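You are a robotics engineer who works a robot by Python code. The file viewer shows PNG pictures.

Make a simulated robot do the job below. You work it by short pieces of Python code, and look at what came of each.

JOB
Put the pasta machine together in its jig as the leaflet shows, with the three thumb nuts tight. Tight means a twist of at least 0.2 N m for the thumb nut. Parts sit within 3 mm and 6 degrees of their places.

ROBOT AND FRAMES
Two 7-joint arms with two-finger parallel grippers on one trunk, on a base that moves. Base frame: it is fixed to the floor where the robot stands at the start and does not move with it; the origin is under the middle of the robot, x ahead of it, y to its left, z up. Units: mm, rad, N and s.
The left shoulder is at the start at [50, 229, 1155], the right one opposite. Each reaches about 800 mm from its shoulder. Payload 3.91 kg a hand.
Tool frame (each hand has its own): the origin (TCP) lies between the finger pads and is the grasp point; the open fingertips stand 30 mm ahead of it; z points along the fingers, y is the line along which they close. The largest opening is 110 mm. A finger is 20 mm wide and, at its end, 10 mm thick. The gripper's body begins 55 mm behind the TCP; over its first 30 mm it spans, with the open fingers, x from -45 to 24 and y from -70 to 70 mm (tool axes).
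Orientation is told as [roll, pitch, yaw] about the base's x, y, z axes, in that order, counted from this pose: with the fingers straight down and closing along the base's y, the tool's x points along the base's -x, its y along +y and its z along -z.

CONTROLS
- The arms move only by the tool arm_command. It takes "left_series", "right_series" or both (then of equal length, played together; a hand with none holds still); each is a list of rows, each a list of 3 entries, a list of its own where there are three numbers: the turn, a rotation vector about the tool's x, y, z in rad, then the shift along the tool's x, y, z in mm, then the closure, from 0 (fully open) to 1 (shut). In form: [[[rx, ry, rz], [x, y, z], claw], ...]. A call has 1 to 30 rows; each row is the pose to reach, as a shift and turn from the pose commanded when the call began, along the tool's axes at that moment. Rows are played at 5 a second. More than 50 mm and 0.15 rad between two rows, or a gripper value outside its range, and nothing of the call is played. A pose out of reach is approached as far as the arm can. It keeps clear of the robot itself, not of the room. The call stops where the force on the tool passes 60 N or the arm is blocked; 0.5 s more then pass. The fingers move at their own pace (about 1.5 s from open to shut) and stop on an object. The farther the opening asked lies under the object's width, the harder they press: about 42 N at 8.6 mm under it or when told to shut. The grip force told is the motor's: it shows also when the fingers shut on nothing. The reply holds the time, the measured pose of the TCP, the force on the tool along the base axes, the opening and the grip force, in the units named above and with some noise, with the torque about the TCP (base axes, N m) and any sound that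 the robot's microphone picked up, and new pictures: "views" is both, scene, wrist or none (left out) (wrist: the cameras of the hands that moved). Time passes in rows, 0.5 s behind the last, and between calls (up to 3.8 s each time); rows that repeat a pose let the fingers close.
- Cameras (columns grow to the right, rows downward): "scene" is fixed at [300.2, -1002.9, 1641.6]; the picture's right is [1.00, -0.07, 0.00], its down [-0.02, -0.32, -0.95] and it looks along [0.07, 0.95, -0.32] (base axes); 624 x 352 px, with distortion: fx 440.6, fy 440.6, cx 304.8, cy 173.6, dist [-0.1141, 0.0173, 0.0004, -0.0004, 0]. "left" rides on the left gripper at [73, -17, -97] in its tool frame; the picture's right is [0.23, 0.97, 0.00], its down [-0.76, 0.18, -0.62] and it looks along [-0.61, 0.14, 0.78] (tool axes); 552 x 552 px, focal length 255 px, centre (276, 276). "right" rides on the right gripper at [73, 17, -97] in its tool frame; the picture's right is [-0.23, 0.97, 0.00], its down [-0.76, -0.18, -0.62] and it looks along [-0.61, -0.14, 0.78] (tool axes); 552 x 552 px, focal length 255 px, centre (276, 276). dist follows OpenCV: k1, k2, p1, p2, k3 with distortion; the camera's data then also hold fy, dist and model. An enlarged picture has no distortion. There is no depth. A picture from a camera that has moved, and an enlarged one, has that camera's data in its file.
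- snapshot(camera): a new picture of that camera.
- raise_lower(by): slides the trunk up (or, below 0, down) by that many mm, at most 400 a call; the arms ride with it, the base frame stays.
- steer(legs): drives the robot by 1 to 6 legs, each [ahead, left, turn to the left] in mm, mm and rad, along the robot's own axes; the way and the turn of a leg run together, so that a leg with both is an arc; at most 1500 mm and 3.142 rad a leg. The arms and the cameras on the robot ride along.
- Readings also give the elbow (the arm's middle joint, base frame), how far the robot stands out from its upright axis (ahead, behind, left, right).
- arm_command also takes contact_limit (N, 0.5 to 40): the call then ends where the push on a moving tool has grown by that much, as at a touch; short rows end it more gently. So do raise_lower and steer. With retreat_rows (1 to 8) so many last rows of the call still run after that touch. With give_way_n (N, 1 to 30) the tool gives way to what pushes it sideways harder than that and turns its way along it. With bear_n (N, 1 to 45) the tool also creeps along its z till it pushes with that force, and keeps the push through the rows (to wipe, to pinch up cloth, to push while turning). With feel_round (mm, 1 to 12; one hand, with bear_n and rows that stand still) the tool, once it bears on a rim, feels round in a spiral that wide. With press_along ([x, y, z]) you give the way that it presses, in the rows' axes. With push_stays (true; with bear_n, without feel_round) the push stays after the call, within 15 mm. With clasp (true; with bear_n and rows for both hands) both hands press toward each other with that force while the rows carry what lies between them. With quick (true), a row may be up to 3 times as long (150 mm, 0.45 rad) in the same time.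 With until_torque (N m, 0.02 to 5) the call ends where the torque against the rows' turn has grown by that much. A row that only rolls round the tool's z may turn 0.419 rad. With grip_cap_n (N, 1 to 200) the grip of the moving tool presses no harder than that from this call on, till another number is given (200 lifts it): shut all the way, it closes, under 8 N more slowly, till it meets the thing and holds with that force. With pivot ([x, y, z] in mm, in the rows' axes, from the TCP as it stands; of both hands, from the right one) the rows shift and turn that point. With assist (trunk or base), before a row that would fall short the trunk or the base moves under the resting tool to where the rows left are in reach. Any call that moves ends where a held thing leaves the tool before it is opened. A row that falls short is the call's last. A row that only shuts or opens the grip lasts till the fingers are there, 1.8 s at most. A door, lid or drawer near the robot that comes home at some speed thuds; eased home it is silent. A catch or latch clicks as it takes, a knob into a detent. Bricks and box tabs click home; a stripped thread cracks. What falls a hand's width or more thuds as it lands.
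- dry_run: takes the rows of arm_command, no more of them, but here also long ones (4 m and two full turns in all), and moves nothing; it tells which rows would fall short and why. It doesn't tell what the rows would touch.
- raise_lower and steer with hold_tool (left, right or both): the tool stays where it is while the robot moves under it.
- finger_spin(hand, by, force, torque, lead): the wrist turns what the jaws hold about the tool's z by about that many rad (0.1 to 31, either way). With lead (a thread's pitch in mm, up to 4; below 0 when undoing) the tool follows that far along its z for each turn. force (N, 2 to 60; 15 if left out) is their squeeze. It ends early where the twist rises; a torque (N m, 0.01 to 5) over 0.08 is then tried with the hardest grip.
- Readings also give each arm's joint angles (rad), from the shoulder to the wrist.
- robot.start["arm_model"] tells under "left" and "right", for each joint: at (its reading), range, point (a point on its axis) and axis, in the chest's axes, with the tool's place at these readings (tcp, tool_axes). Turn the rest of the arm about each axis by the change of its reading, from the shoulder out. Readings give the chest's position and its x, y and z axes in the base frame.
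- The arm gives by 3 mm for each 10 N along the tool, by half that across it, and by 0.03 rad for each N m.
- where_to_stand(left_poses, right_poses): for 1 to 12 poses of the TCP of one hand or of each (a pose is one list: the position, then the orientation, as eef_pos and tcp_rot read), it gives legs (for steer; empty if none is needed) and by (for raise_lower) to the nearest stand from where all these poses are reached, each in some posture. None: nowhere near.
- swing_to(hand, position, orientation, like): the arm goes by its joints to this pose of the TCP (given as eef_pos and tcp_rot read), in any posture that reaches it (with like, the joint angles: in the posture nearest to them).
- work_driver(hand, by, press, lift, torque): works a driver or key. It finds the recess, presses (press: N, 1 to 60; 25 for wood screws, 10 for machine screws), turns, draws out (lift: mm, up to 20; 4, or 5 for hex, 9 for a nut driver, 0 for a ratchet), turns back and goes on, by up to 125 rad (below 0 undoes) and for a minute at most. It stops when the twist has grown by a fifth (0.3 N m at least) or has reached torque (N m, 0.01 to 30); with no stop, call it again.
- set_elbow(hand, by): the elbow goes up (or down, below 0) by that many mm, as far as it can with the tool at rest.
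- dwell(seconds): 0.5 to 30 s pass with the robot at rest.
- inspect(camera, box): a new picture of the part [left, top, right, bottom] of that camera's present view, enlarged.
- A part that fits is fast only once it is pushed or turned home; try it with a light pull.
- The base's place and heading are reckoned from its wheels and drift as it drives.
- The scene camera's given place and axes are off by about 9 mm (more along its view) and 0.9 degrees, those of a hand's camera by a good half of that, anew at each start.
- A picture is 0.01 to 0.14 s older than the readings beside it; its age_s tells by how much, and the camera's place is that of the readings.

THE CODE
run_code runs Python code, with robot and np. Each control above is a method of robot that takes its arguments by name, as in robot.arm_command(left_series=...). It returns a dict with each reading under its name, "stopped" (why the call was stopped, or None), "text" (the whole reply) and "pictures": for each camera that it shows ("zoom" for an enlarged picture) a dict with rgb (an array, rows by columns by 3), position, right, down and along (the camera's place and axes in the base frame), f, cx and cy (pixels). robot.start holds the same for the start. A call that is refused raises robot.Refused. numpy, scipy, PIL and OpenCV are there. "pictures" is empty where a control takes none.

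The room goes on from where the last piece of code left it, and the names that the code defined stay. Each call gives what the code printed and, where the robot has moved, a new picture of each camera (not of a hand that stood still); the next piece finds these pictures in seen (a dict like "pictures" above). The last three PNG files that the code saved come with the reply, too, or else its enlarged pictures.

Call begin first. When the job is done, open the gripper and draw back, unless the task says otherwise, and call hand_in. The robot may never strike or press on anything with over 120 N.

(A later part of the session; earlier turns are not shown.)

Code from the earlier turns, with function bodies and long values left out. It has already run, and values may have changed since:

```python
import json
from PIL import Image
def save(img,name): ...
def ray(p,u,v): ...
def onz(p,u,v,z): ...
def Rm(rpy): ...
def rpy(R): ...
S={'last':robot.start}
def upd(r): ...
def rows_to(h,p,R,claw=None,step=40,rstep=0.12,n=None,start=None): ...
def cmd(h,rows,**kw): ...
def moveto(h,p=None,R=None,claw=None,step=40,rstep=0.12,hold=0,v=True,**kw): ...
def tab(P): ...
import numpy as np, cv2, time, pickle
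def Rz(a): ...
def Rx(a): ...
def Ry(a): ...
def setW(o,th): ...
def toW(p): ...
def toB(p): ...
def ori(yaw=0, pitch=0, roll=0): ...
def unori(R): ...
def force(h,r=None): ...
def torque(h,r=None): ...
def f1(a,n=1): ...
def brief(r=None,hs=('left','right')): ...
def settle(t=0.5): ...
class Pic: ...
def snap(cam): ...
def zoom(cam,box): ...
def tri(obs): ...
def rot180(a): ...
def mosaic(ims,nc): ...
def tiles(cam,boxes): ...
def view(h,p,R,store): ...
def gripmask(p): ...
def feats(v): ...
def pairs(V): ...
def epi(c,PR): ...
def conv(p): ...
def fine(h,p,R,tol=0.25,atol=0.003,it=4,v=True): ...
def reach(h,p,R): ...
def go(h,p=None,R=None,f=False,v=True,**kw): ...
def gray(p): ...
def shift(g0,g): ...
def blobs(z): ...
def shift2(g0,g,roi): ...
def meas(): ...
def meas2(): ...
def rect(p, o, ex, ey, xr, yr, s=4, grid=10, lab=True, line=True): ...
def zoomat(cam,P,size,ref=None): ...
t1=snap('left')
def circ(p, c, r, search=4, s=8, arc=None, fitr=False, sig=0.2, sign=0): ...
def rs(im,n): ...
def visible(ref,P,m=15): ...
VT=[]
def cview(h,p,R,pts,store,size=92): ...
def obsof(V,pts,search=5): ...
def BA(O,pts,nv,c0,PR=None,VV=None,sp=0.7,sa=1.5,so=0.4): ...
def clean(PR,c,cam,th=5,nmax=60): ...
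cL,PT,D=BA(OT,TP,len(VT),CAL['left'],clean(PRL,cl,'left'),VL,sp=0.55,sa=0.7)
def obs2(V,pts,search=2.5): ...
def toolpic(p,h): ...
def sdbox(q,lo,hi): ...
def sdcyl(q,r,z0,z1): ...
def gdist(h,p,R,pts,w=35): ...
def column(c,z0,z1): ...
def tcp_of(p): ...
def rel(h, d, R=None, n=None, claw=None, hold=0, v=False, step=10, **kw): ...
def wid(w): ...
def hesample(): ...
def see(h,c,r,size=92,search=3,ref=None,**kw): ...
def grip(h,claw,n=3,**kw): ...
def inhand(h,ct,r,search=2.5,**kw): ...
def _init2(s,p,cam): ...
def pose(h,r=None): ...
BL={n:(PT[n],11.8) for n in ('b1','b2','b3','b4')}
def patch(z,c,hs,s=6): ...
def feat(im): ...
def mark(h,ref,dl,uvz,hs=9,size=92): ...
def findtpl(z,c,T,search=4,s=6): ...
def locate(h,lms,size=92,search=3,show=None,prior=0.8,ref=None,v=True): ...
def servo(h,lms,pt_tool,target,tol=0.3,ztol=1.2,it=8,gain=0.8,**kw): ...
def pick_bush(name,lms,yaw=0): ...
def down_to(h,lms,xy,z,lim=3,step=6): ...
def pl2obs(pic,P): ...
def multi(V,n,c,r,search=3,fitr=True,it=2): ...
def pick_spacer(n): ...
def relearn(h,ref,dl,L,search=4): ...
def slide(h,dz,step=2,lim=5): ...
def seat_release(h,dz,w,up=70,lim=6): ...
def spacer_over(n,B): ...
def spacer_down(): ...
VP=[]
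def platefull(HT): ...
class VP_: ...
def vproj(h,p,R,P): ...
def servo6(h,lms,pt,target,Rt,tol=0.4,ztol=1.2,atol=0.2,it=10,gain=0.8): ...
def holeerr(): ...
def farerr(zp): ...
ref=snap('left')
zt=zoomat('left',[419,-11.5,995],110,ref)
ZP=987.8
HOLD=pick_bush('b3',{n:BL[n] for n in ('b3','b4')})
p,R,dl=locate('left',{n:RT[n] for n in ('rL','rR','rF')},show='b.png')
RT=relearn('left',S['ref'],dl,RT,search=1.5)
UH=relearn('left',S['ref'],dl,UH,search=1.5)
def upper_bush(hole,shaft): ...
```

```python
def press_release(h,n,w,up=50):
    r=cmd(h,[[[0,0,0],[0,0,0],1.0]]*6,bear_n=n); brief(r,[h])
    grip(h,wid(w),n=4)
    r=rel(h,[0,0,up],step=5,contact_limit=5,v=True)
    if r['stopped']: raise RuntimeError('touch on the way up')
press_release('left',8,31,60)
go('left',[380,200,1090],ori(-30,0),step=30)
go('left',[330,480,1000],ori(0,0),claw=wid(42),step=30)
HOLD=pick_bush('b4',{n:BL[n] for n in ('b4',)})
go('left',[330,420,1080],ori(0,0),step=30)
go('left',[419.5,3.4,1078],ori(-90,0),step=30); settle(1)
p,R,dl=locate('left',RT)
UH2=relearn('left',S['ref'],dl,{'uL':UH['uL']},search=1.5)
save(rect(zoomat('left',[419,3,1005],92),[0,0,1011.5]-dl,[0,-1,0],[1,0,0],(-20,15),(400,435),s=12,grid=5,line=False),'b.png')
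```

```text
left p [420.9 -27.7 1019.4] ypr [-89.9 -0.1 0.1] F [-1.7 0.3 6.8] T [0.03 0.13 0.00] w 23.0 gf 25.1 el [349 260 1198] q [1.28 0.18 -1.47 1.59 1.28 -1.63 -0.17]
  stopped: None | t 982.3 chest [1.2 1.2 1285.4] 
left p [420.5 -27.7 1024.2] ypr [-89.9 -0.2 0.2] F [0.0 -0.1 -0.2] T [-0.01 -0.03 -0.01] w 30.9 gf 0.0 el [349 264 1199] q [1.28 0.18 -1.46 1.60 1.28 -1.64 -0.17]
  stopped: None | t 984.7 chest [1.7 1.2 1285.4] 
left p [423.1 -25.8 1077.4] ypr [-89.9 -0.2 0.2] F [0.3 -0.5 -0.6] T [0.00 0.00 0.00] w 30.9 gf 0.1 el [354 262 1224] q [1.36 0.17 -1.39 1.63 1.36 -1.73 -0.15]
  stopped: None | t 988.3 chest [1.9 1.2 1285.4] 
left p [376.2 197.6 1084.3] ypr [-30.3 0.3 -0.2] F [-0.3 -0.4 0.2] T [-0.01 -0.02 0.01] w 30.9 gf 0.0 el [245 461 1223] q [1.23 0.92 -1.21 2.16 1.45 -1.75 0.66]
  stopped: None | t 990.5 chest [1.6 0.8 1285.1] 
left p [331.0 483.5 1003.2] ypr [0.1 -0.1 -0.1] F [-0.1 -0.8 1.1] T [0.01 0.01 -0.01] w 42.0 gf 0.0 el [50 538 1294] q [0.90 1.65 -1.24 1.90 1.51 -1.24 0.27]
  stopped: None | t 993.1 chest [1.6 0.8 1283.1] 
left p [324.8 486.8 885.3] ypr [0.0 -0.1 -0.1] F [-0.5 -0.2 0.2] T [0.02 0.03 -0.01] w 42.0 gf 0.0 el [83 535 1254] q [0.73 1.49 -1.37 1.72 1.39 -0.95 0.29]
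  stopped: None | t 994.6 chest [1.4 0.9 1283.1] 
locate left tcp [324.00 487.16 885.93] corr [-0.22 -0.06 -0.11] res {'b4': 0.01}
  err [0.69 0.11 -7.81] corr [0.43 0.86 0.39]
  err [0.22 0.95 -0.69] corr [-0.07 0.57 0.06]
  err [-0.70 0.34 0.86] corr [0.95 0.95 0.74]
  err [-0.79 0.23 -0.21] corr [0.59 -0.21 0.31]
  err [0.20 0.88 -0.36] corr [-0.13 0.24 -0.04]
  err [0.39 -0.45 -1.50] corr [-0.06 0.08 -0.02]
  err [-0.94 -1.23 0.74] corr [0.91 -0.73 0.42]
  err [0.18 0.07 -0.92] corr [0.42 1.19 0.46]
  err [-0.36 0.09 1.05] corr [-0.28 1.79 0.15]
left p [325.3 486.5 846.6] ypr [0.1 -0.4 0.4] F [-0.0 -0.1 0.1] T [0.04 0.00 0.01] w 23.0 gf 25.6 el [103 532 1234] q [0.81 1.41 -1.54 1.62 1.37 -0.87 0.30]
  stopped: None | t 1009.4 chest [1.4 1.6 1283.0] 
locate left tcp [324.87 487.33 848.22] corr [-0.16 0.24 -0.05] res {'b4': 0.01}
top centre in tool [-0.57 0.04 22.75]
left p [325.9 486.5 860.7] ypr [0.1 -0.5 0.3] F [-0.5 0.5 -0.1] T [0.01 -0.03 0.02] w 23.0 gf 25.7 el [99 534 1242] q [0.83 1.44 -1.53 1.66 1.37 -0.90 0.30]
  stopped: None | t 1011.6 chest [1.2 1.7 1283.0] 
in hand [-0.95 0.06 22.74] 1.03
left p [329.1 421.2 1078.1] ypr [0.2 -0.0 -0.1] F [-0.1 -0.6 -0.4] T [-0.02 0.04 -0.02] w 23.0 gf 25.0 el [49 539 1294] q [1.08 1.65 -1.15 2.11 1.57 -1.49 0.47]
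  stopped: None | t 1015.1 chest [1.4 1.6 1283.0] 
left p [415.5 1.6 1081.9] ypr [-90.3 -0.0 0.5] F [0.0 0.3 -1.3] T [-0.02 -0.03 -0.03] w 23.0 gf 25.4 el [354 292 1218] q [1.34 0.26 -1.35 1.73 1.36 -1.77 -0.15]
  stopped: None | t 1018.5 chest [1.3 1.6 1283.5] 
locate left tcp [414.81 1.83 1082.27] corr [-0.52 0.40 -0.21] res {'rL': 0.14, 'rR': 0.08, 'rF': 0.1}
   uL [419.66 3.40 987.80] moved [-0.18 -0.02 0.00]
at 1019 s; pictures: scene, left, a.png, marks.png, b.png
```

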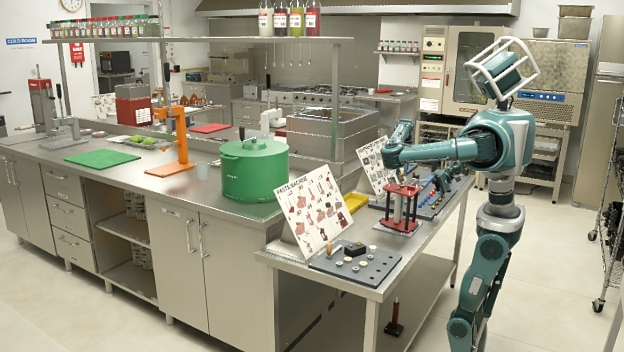

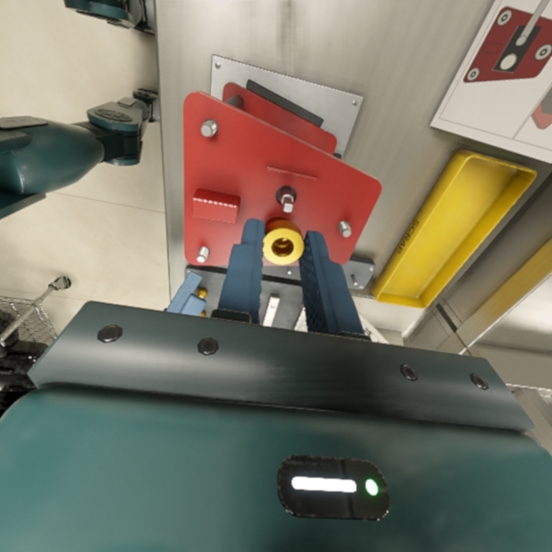

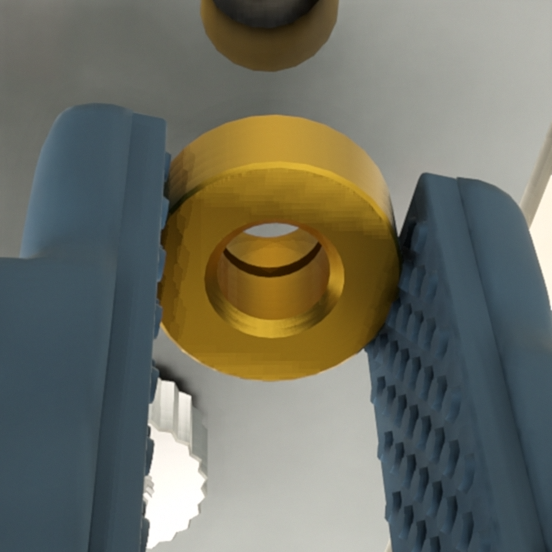

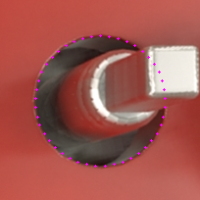

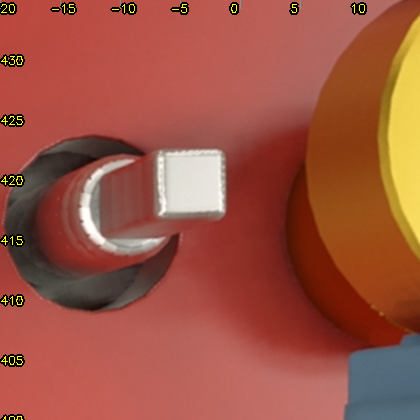

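```python
HOLD=np.array([-0.8,0.05,22.7])
upper_bush(UH2['uL'][0],[419.7,4.0])
```

```text
err [4.51 2.99 -25.57] corr [-0.52 0.40 -0.21]
  err [-1.11 -1.25 1.06] corr [-1.62 0.25 0.85]
  err [-0.24 -0.65 1.18] corr [-0.53 1.14 0.12]
left p [421.1 3.9 1043.7] ypr [-90.4 -0.0 0.5] F [0.2 0.1 -0.5] T [0.02 0.01 -0.02] w 23.0 gf 25.1 el [343 295 1200] q [1.28 0.27 -1.39 1.70 1.29 -1.70 -0.19]
  stopped: None | t 1027.1 chest [1.4 1.6 1283.5] 
  err [-0.82 0.33 -0.87] corr [0.48 -0.10 0.44]
  err [-0.91 0.27 -0.91] corr [0.46 -0.10 0.47]
  err [0.68 0.04 0.20] corr [-1.71 0.41 -0.56]
  err [0.47 -0.53 1.34] corr [-0.34 0.09 -0.92]
  err [0.41 -0.49 -0.79] corr [-0.56 0.43 -1.01]
  err [-0.07 0.41 -1.37] corr [-0.12 -0.29 -0.14]
  err [-0.03 0.47 1.13] corr [-1.20 0.73 -0.65]
left p [420.2 5.7 1030.5] ypr [-90.4 -0.0 0.5] F [0.0 -0.2 -0.4] T [-0.03 0.02 -0.01] w 23.0 gf 25.0 el [343 298 1196] q [1.26 0.28 -1.41 1.70 1.27 -1.68 -0.19]
  stopped: None | t 1038.8 chest [1.4 1.6 1283.5] 
  err [-0.20 -1.14 0.79] corr [-0.08 0.17 -0.61]
  err [0.22 -0.22 -0.12] corr [0.01 0.37 -0.64]
left p [420.7 3.6 1018.6] ypr [-90.1 0.2 0.2] F [0.3 0.6 4.2] T [0.08 -0.03 0.01] w 23.0 gf 25.3 el [341 295 1184] q [1.24 0.27 -1.42 1.69 1.25 -1.66 -0.20]
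  stopped: None | t 1043.8 chest [2.3 0.8 1284.2] 
locate left tcp [419.66 3.79 1020.01] corr [0.64 -0.38 0.50] res {'rL': 0.46, 'rR': 1.57, 'rF': 1.16}
tip [0.20 -0.55 -8.48]
in hand [-1.14 -0.13 22.70] 1.23
at 1044 s; pictures: scene, left, a.png, b.png
```

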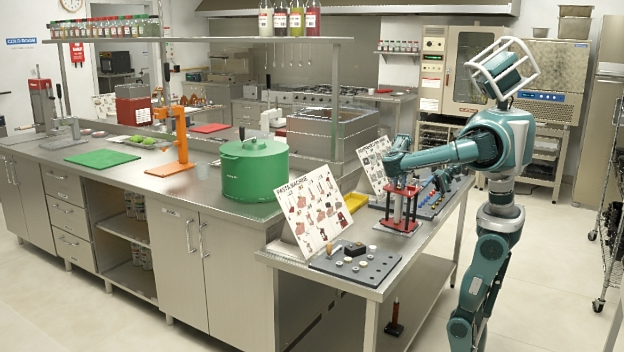

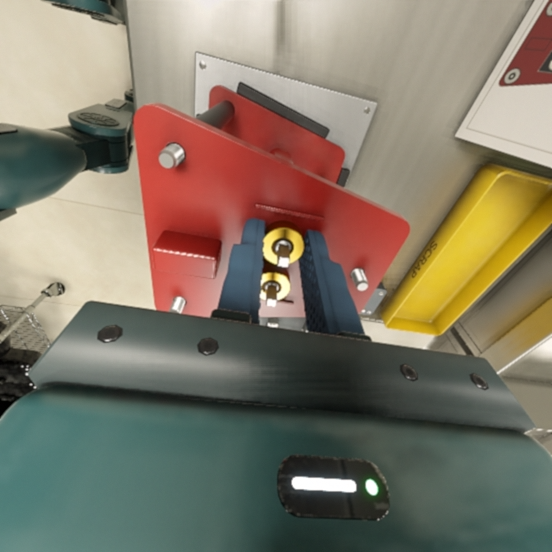

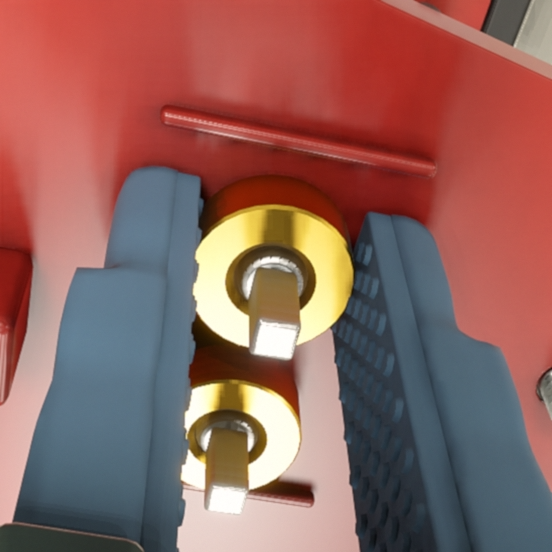

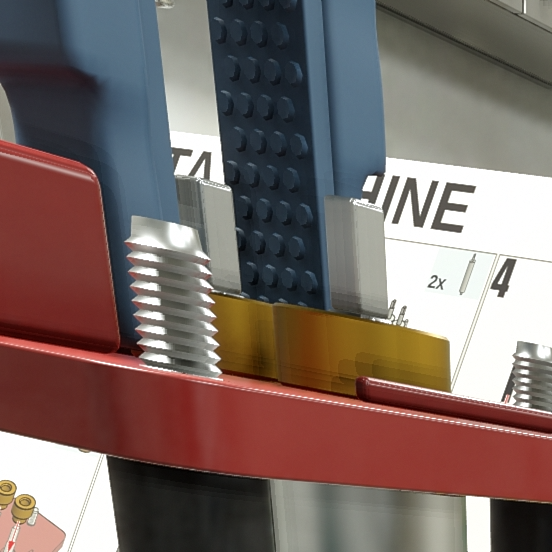

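```python
press_release('left',8,31,60)
go('left',[380,200,1090],ori(-30,0),step=30,claw=0.0)
NP={'n1':([386,368,828],12.3),'n2':([393,484,828],12.3),'n3':([463,479,828],12.3),'g1':([388,428,828],16),'g2':([452,428,828],16),'knob':(PT['knob'],14.2)}
VN=[]
for p,o in [([450,440,980],(0,0,0)),([380,430,940],(0,0,0)),([420,400,950],(-70,0,0)),([340,420,950],(0,20,0))]:
    cview('left',p,ori(*o),NP,VN)
save(mosaic([rect(d[n],np.r_[NP[n][0][:2],828],[0,-1,0],[1,0,0],(-22,22),(-22,22),s=7,grid=5,line=False) if n in d else np.zeros((308,308,3),np.uint8) for d in VN for n in ('n1','n2','n3','g1','g2')],5),'a.png')
```

```text
left p [420.8 3.5 1018.5] ypr [-90.1 0.2 0.3] F [0.1 0.5 6.5] T [0.06 0.01 0.00] w 23.0 gf 25.3 el [341 295 1184] q [1.23 0.27 -1.42 1.68 1.25 -1.66 -0.20]
  stopped: None | t 1045.3 chest [1.9 0.8 1284.2] 
left p [420.8 5.0 1022.5] ypr [-90.1 0.2 0.1] F [0.2 0.1 0.0] T [-0.00 -0.01 0.01] w 31.1 gf 0.0 el [338 294 1187] q [1.24 0.27 -1.41 1.69 1.26 -1.67 -0.20]
  stopped: None | t 1047.3 chest [2.6 0.7 1284.1] 
left p [421.0 2.0 1075.1] ypr [-90.1 0.2 0.1] F [-0.3 0.2 0.1] T [0.03 -0.00 -0.02] w 31.1 gf 0.0 el [348 291 1212] q [1.32 0.27 -1.34 1.71 1.35 -1.76 -0.18]
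  stopped: None | t 1050.8 chest [2.6 0.7 1284.1] 
left p [379.1 203.2 1090.6] ypr [-30.4 -0.0 0.5] F [0.3 0.5 -0.4] T [-0.03 0.00 -0.02] w 109.9 gf 0.0 el [245 467 1232] q [1.29 0.94 -1.25 2.15 1.48 -1.74 0.65]
  stopped: None | t 1053.1 chest [2.9 -0.3 1282.1] 
[449.6 437.7 979.7] [0.2 -0.1 -0.2] ['n1', 'n2', 'n3', 'g1', 'g2', 'knob']
[380.7 431.2 941.1] [0.3 -0.1 -0.1] ['n1', 'n2', 'n3', 'g1', 'g2', 'knob']
[418.2 399.6 948.1] [-70.0 -0.1 -0.3] ['n1', 'n2', 'n3', 'g1', 'g2']
[340.2 420.9 949.2] [-0.2 20.3 -0.2] ['n1', 'n2', 'n3', 'g1', 'g2', 'knob']
at 1067 s; pictures: scene, left, a.png
```

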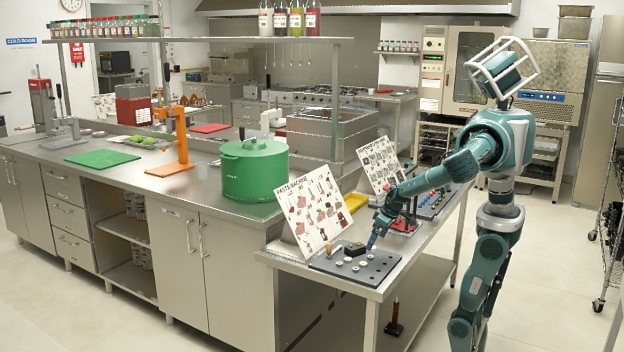

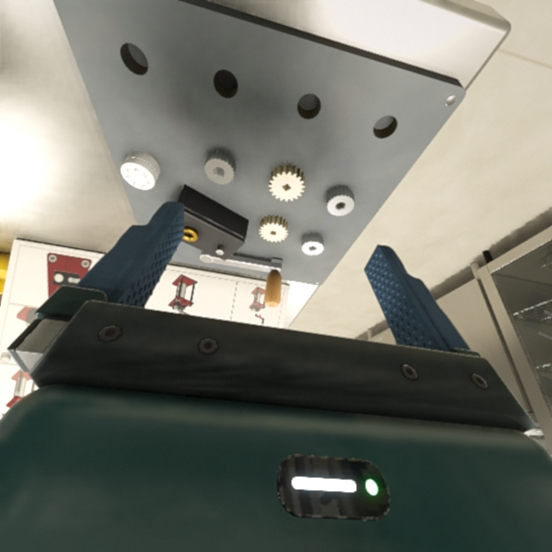

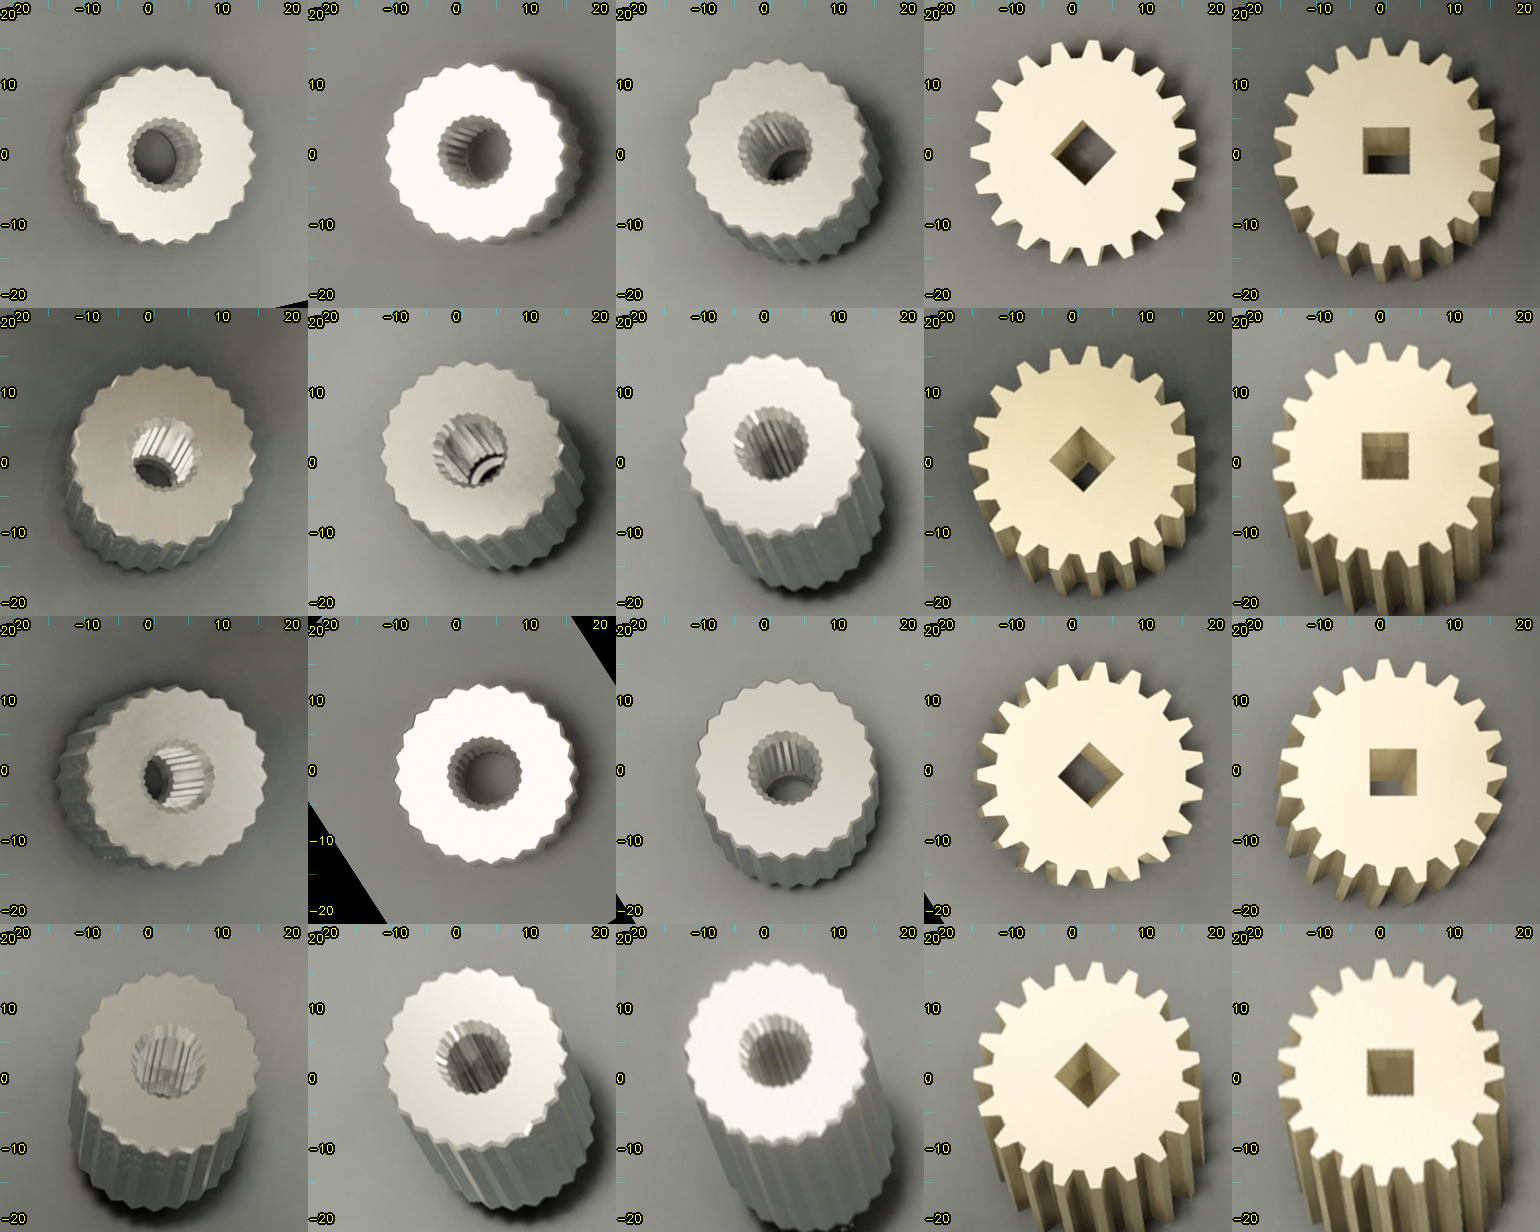

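```python
def blobc(p,c,r,s=8,search=4):
    # centre of a toothed disc by its rotational symmetry about the bore: fit ring of teeth
    return circ(p,c,r,search=search,sig=0.6)
I=[]
for n in ('n1','n2','n3'):
    c=np.array(NP[n][0],float)+[0,-1.5,2.5]
    for it in range(2):
        o=[];ims=[]
        for d in VN:
            cc,rr,v,ov=circ(d[n],c,12.55,search=3 if it==0 else 1.5,sig=0.45); o.append(pl2obs(d[n],cc)); ims.append(rs(ov,200))
        c,e=tri(o)
    print(n,f1(c,2),f1(e,2)); NP[n]=(c,12.55,dict(sig=0.45)); I+=ims
c,r,ims=multi(VN,'knob',PT['knob'],14.2); I+=ims+[ims[0]*0]
save(mosaic(I,8),'a.png')
TH_={f'o{k}':(np.r_[PT[f'b{k}'][:2],815.8],8.3) for k in (1,2,3,4)}
p,R,dl=locate('left',TH_,show='b.png')
```

```text
n1 [385.21 367.01 831.63] [0.57 0.50 0.65 0.43]
n2 [392.49 480.66 832.09] [0.53 0.44 0.64 0.34]
n3 [461.77 476.75 832.25] [0.42 0.54 0.55 0.40]
knob [389.62 309.97 826.36] r 12.5 res [0.49 1.29 1.40]
locate left tcp [339.46 420.18 950.07] corr [0.71 0.25 0.26] res {'o1': 0.4, 'o2': 0.15, 'o3': 0.1, 'o4': 0.3}
at 1067 s; pictures: a.png, b.png
```

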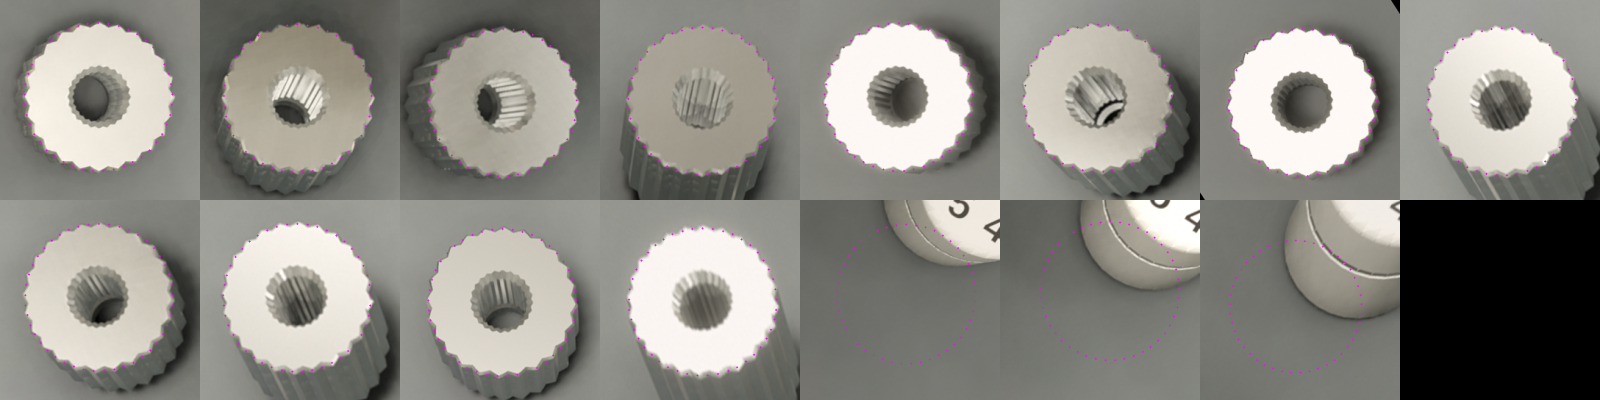

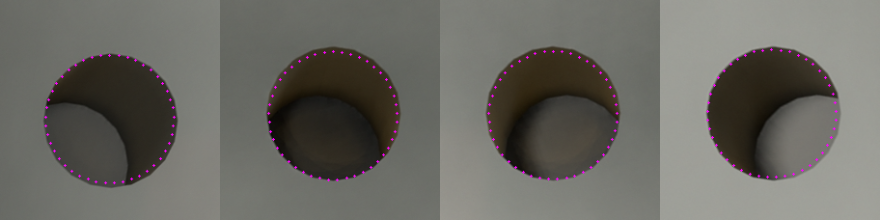

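```python
import os,glob
ref=snap('left')
save(np.hstack([rect(ref,[0,0,833],[0,-1,0],[1,0,0],(-400,-260),(340,520),s=4,grid=10),rect(t1,[-2.3*0,0,833],[0,-1,0],[1,0,0],(-400,-260),(340,520),s=4,grid=10)]),'a.png')
fs=sorted(glob.glob('*')); print(len(fs),[f for f in fs if 'zoom' not in f][-30:])
im=Image.open([f for f in fs if 'left' in f][-1]); print(im.info)
```

```text
9 ['a.png', 'b.png', 'c.png', 'marks.png', 'now.json', 'pics', 'printed.txt', 'ro.png', 'ro2.png']
Traceback (most recent call last):
  File "code100", line 6, in <module>
    im=Image.open([f for f in fs if 'left' in f][-1]); print(im.info)
                  ~~~~~~~~~~~~~~~~~~~~~~~~~~~~~~^^^^
IndexError: list index out of range
at 1067 s; pictures: a.png
```

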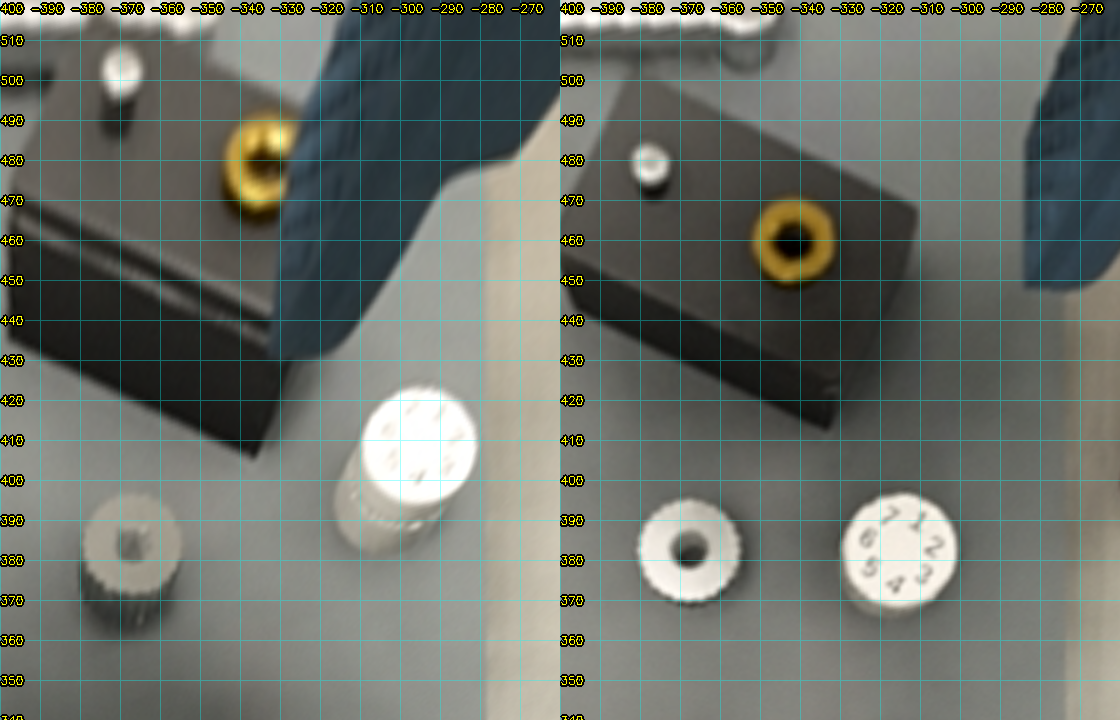

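```python
fs=sorted(glob.glob('pics/*')); print(len(fs),fs[:6],fs[-6:])
lf=[f for f in fs if 'left' in f]; print(len(lf)); print(Image.open(lf[-1]).info)
ims=[]
for nm,pp in [('VT last',VT[-2]['ref']),('VP0',VP[0]['ref']),('VP2',VP[2]['ref']),('VN1',VN[1]['ref'])]:
    ims.append(rect(pp,[0,0,833],[0,-1,0],[1,0,0],(-360,-260),(350,450),s=3.5,grid=10))
save(np.hstack(ims),'a.png')
```

```text
3422 ['pics/000_left.json', 'pics/000_left.png', 'pics/000_right.json', 'pics/000_right.png', 'pics/000_scene.json', 'pics/000_scene.png'] ['pics/997_zoom.json', 'pics/997_zoom.png', 'pics/998_zoom.json', 'pics/998_zoom.png', 'pics/999_zoom.json', 'pics/999_zoom.png']
588
{}
at 1067 s; pictures: a.png
```

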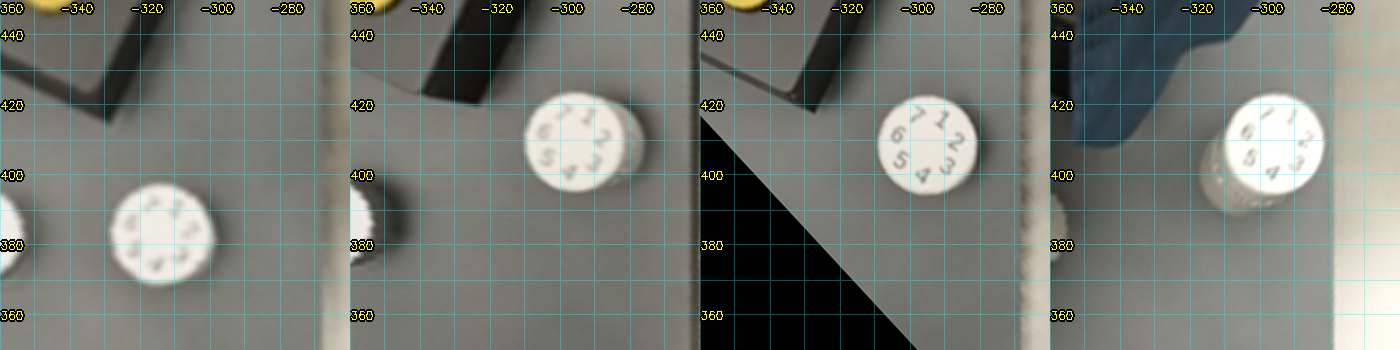

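```python
import re
lf=sorted([f for f in fs if f.endswith('left.json')],key=lambda f:int(re.findall(r'\d+',f)[0]))
print(json.load(open(lf[40])))
ims=[]
for f in lf:
    k=int(re.findall(r'\d+',f)[0])
    if not 560<k<1250: continue
    j=json.load(open(f)); j['rgb']=np.array(Image.open(f[:-4]+'png').convert('RGB'))
    try: pp=Pic(j,'left')
    except Exception as ex: print(ex); break
    u,v=pp.proj([397,304,833])
    if 0<u<552 and 0<v<340 and (np.array([397,304,833])-pp.o0)@pp.R0[:,2]>0:
        im=rect(pp,[0,0,833],[0,-1,0],[1,0,0],(-340,-270),(360,430),s=2,grid=0); cv2.putText(im,str(k),(2,14),0,.5,(255,0,0),1); ims.append(im)
print(len(ims)); save(mosaic(ims[:84],12),'a.png')
```

```text
{'position': [771.7, 375.3, 999.1], 'right': [-0.446, -0.895, -0.0018], 'down': [-0.7019, 0.3487, 0.6211], 'along': [-0.5553, 0.2782, -0.7838], 'f': 254.7, 'cx': 276.0, 'cy': 276.0, 'age_s': 0.036}
37
at 1067 s; pictures: a.png
```

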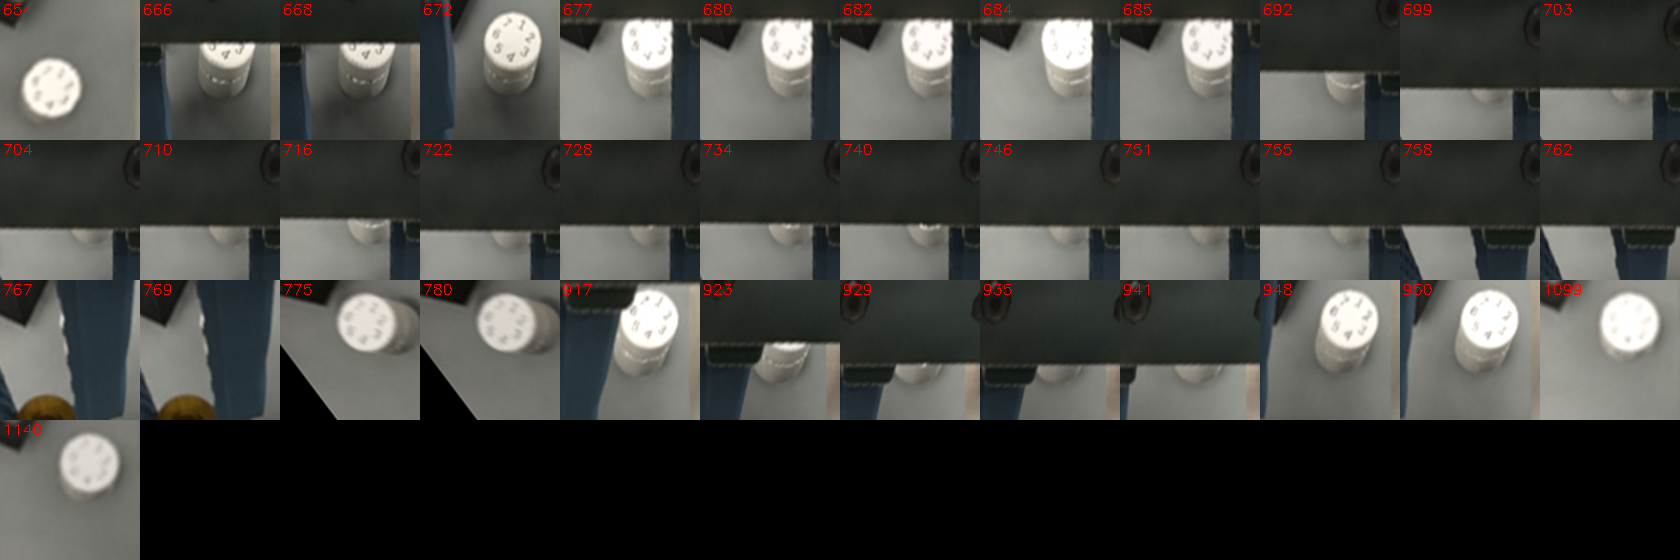

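```python
PT['knob']=np.array([411.,295,833])
TH_={k:(v[0],8.55) for k,v in TH_.items()}
for n in ('n1','n2','n3'): NP[n][0][2]=831.8
def pick_nut(n,others):
    c=NP[n][0]
    go('left',c+[0,0,70],ori(0,0),claw=wid(42),step=25); settle(.5)
    p,R,dl=locate('left',{k:TH_[k] for k in others})
    L=relearn('left',S['ref'],dl,{n:NP[n]}); c=L[n][0]; L.update({k:TH_[k] for k in others})
    down_to('left',L,c,c[2]+24)
    p,R,e=servo6('left',L,np.array([0,0,17.]),c,ori(0,0),tol=0.5,ztol=1.0,atol=0.3,it=8)[:3]
    grip('left',1.0,grip_cap_n=25); settle(.5)
    p,R,dl=locate('left',{k:TH_[k] for k in others}); m=see('left',c-dl,12.55,ref=S['ref'],sig=0.45); H=R.T@m['d']; print('top centre in tool',f1(H,2))
    r=rel('left',[0,0,12],step=2,v=True,contact_limit=15)
    if r['stopped']: raise RuntimeError('lift stopped')
    rel('left',[0,0,40]); settle(.5)
    m=inhand('left',H,12.55,sig=0.45); save(np.hstack([m['z'].rgb,rs(m['ov'],552)]),'a.png')
    return m['t']
HOLD=pick_nut('n1',('o1','o2','o3'))
```

```text
left p [383.4 366.2 901.5] ypr [-0.2 0.2 0.1] F [-0.1 -0.1 0.2] T [0.02 0.01 0.01] w 69.9 gf 0.1 el [151 517 1212] q [0.92 1.24 -1.42 1.83 1.23 -1.18 0.64]
  stopped: None | t 1068.6 chest [0.6 0.2 1281.9] 
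locate left tcp [383.47 366.67 902.30] corr [0.32 0.50 0.55] res {'o1': 0.64, 'o2': 0.33, 'o3': 0.33}
   n1 [386.05 366.81 831.80] moved [0.84 -0.20 0.00]
locate left tcp [383.47 366.68 902.33] corr [0.32 0.50 0.58] res {'n1': 0.03, 'o1': 0.63, 'o2': 0.33, 'o3': 0.34}
  err [-0.92 -0.16 -6.69] ang [-0.15 0.10 0.10] corr [0.79 0.37 0.52]
  err [-0.84 -0.01 -0.64] ang [-0.26 0.01 0.06] corr [0.47 -0.65 1.55]
  err [1.15 -0.06 1.34] ang [-0.26 0.02 -0.05] corr [-0.20 -0.44 0.35]
  err [0.30 0.87 -1.31] ang [0.20 -0.03 0.08] corr [1.59 -0.07 -0.29]
  err [-0.25 -0.68 -0.19] ang [0.18 0.02 0.08] corr [0.53 0.43 -0.18]
  err [0.18 -0.31 -0.61] ang [0.20 -0.02 0.14] corr [0.05 -0.16 1.09]
left p [386.1 367.5 850.8] ypr [-0.1 -0.0 -0.2] F [-0.0 0.2 -0.1] T [0.02 0.01 -0.02] w 24.2 gf 22.1 el [161 503 1186] q [0.84 1.15 -1.45 1.69 1.19 -1.07 0.62]
  stopped: None | t 1081.5 chest [0.9 0.1 1281.8] 
locate left tcp [385.80 367.11 849.25] corr [0.05 -0.14 0.94] res {'o1': 0.66, 'o2': 0.34, 'o3': 0.35}
top centre in tool [-0.18 -0.39 17.45]
left p [387.4 366.7 860.8] ypr [-0.1 -0.0 -0.2] F [1.0 0.5 -0.7] T [0.01 0.01 0.00] w 24.2 gf 21.6 el [159 508 1193] q [0.86 1.17 -1.43 1.72 1.20 -1.10 0.62]
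  stopped: None | t 1083.6 chest [0.9 0.1 1281.8] 
in hand [-0.16 -0.57 17.45] 0.72
at 1085 s; pictures: scene, left, marks.png, a.png
```

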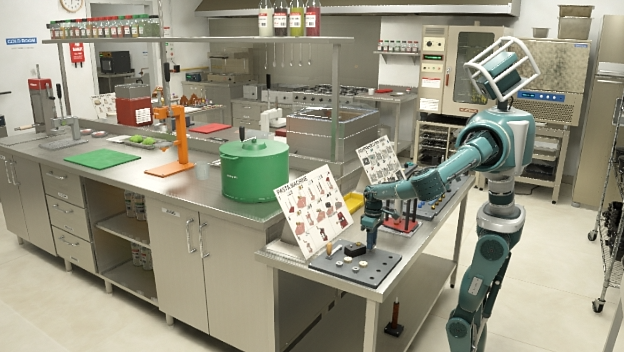

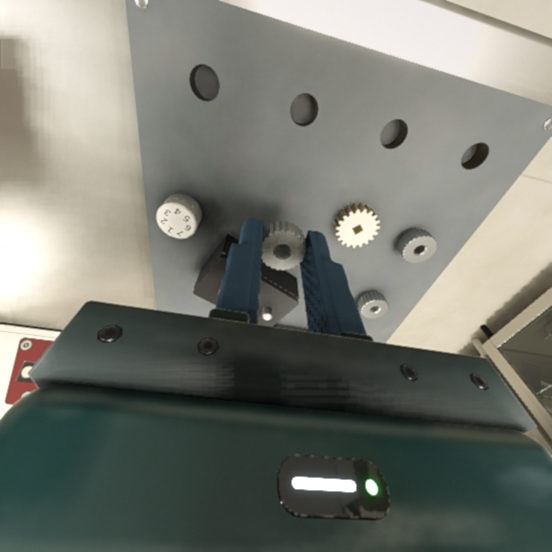

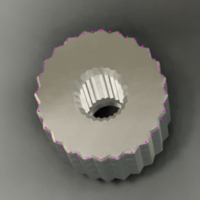

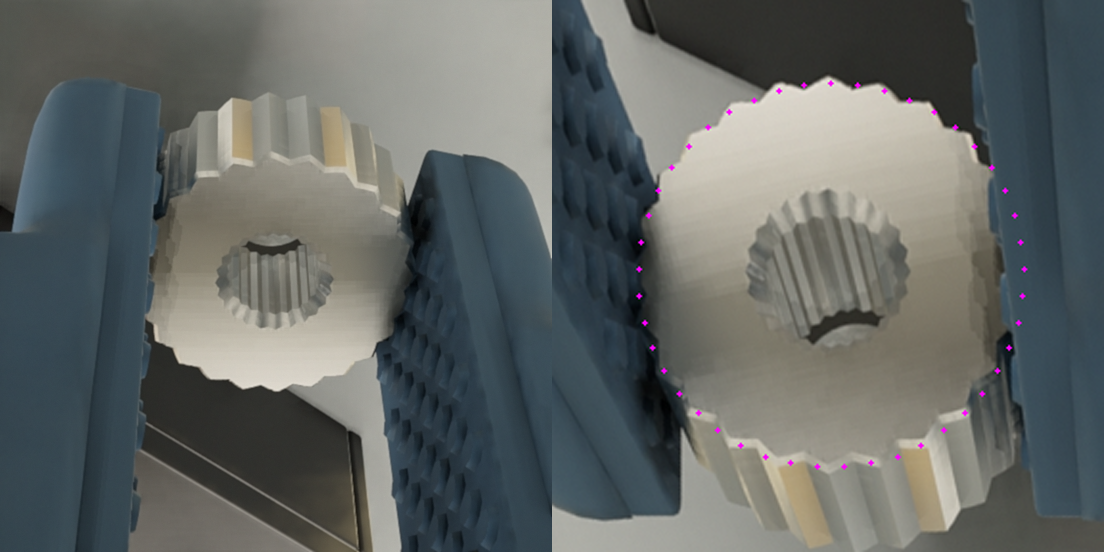

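```python
go('left',[380,330,1085],ori(0,0),step=30)
go('left',[362,42,1075],ori(60,0),step=30); settle(1)
p,R,dl=locate('left',{n:RT[n] for n in ('rL','rR')},show='b.png'); print([l for l in S['last']['text'].split('\n') if 'allow' in l])
```

```text
left p [382.4 327.3 1083.6] ypr [-0.1 -0.2 0.3] F [0.1 1.0 -0.1] T [0.01 -0.02 0.03] w 24.2 gf 21.9 el [154 524 1256] q [1.19 1.29 -1.18 2.08 1.49 -1.65 0.77]
  stopped: None | t 1087.2 chest [3.1 0.7 1284.7] 
left p [362.0 40.8 1075.1] ypr [60.2 0.1 -0.2] F [-0.8 0.4 -1.8] T [-0.03 -0.05 -0.01] w 24.2 gf 22.1 el [336 336 1214] q [1.30 0.41 -1.36 2.01 1.38 -1.76 2.60]
  stopped: None | t 1089.7 chest [3.1 0.5 1285.0] 
locate left tcp [360.83 41.08 1074.29] corr [1.13 0.72 0.26] res {'rL': 0.12, 'rR': 0.16}
[]
at 1091 s; pictures: scene, left, b.png
```

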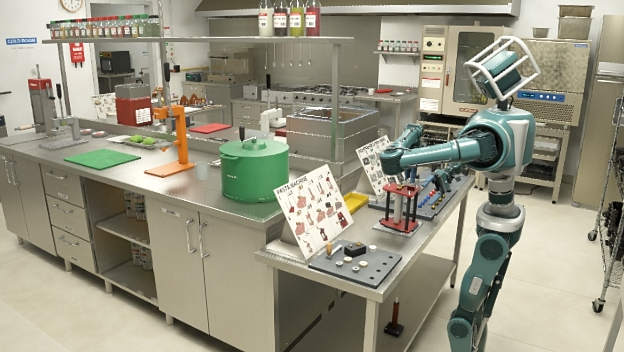

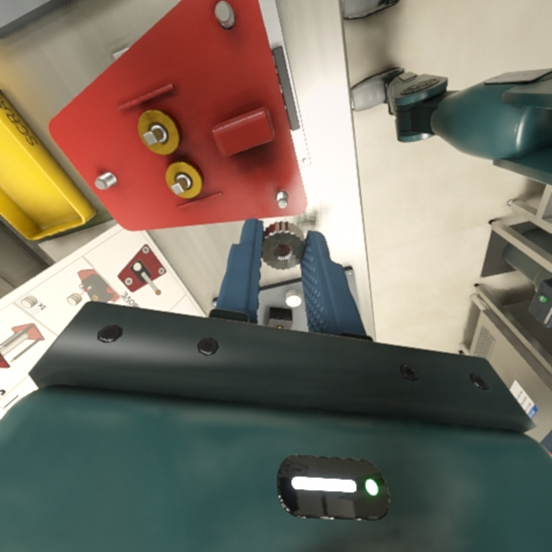

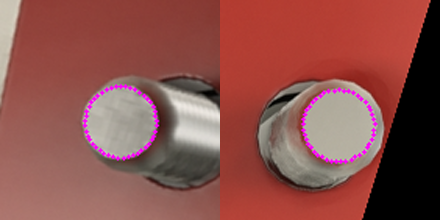

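```python
p,R,dl=locate('left',{'rL':RT['rL']})
LM=relearn('left',S['ref'],dl,{'rF':RT['rF'],'uL':(UH['uL'][0]+[0,0,10],11.8),'uR':(UH['uR'][0]+[0,0,10],11.8)},search=2)
UB={k:LM[k] for k in ('uL','uR')}
NB=HOLD+[0,0,16]
p,R,e,ea=servo6('left',LM,NB,RT['rL'][0]+[0,0,2],ori(60,0),tol=0.4,ztol=1.2,atol=0.3)
save(np.rot90(zoomat('right',RT['rL'][0],80).rgb),'a.png')
r=slide('left',9,0.7,3)
p,R,dl=locate('left',LM); print('nut bottom - tip',f1(p+R@NB-RT['rL'][0],2))
save(np.rot90(zoomat('right',RT['rL'][0],80).rgb),'b.png')
```

```text
locate left tcp [360.66 41.02 1074.39] corr [0.97 0.66 0.37] res {'rL': 0.04}
   rF [473.06 -11.67 1000.85] moved [-0.04 -0.20 0.00]
   uL [418.96 3.50 997.80] moved [-0.88 0.08 0.00]
   uR [418.98 -26.46 997.80] moved [-1.00 0.00 0.00]
  err [-2.18 -2.74 -37.95] ang [0.20 0.21 0.21] corr [0.92 0.65 0.42]
  err [1.28 -1.39 -1.32] ang [0.13 0.24 0.07] corr [0.19 -0.18 0.07]
  err [-0.22 0.13 1.60] ang [0.13 0.30 0.03] corr [-1.21 -0.95 -0.06]
  err [-1.37 1.18 -1.16] ang [0.05 -0.19 -0.25] corr [-1.54 -0.16 -1.52]
  err [0.35 -1.36 -0.21] ang [-0.06 -0.22 -0.37] corr [-0.08 -0.39 0.51]
  err [0.98 -0.99 0.21] ang [0.03 -0.12 0.21] corr [-1.18 0.17 -0.83]
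  err [0.55 -0.16 0.11] ang [-0.03 -0.13 0.25] corr [-0.57 0.71 -0.80]
  err [-0.09 0.65 -0.56] ang [-0.02 -0.19 -0.29] corr [-1.11 0.39 -0.41]
  err [-0.94 0.17 -0.02] ang [0.04 -0.10 0.15] corr [-0.66 1.21 -0.30]
  err [-0.10 0.64 0.93] ang [-0.01 -0.17 0.21] corr [-0.43 -0.37 -0.59]
  err [1.45 -0.03 0.01] ang [-0.03 -0.17 0.22] corr [-0.21 -0.34 -0.19]
left p [360.1 37.8 1029.0] ypr [59.9 -0.0 0.1] F [0.4 0.2 0.1] T [0.01 -0.02 0.00] w 24.1 gf 22.1 el [330 336 1191] q [1.23 0.41 -1.44 1.99 1.28 -1.69 2.58]
  stopped: None | t 1110.3 chest [3.1 0.7 1284.4] 
locate left tcp [357.97 37.61 1029.48] corr [0.23 1.42 -1.11] res {'rF': 0.18, 'uL': 0.08, 'uR': 0.13}
nut bottom - tip [-0.65 -0.53 -5.02]
at 1110 s; pictures: scene, left, marks.png, a.png, b.png
```

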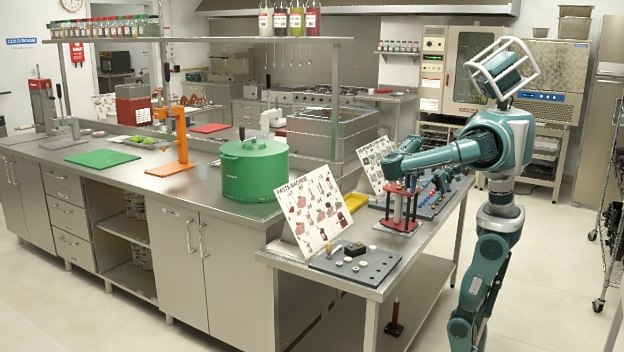

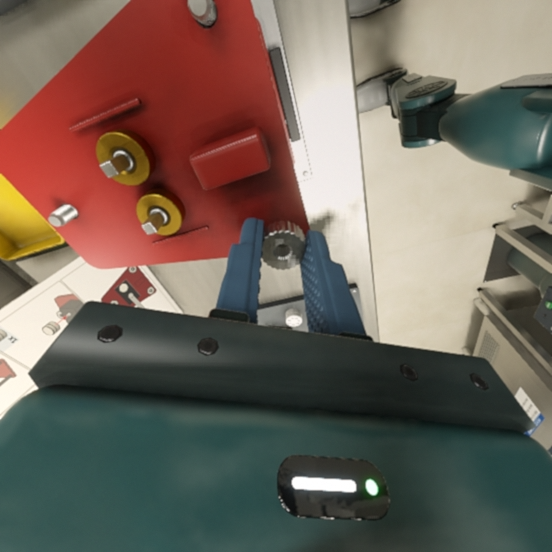

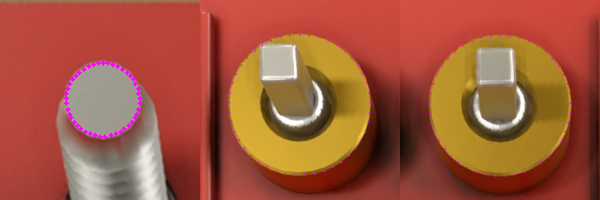

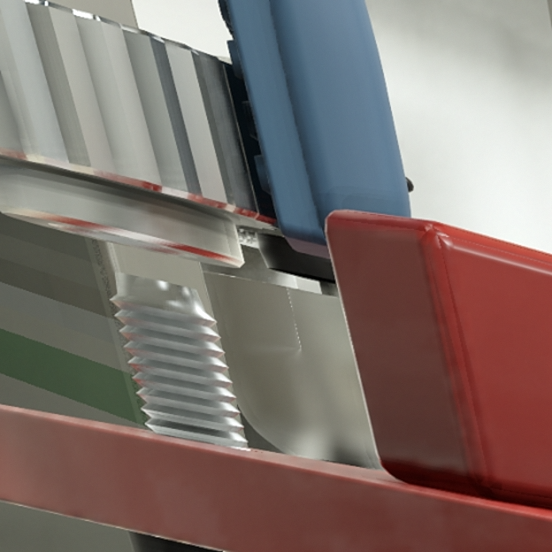

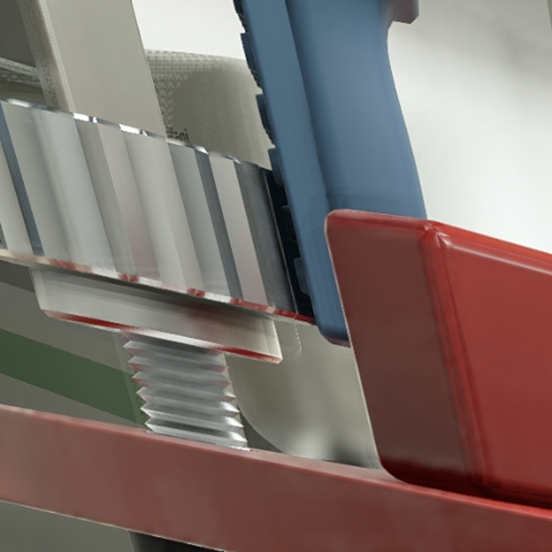

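```python
p,R,e=servo('left',LM,NB,RT['rL'][0]+[0,0,-5],tol=0.35,ztol=3,it=4)
r=cmd('left',[[[0,0,0],[0,0,0],1.0]]*10,bear_n=3); brief(r,['left'])
p,R,dl=locate('left',LM); print('nut bottom - tip',f1(p+R@NB-RT['rL'][0],2))
save(np.rot90(zoomat('right',RT['rL'][0],80).rgb),'a.png')
rows=[[[0,0,0.2*i],[0,0,0],1.0] for i in range(1,16)]
r=cmd('left',rows,bear_n=3); brief(r,['left'])
save(np.rot90(zoomat('right',RT['rL'][0],80).rgb),'b.png')
```

```text
err [0.65 0.53 0.02] corr [0.23 1.42 -1.11]
  err [0.65 0.45 0.05] corr [0.19 1.42 -1.15]
  err [-0.63 -0.25 1.95] corr [-0.57 -0.17 -0.84]
  err [0.11 -0.27 -0.50] corr [-0.03 0.47 0.60]
left p [360.6 38.9 1024.7] ypr [59.8 0.1 -0.0] F [0.5 0.4 1.1] T [0.01 0.02 -0.20] w 23.5 gf 23.7 el [326 334 1188] q [1.22 0.41 -1.44 1.98 1.27 -1.68 2.58]
  stopped: None | t 1116.7 chest [2.9 0.7 1284.4] 
locate left tcp [358.71 38.05 1024.60] corr [0.05 1.10 -0.62] res {'rF': 0.15, 'uL': 0.07, 'uR': 0.11}
nut bottom - tip [0.18 -0.11 -9.89]
left p [359.5 38.1 1025.0] ypr [-112.0 -0.1 0.2] F [-0.1 0.9 3.3] T [0.01 0.01 0.03] w 23.3 gf 23.4 el [336 338 1227] q [1.38 0.42 -1.61 1.98 1.36 -1.53 -0.39]
  stopped: None | t 1120.2 chest [2.9 0.7 1284.4]
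at 1120 s; pictures: scene, left, a.png, b.png
```

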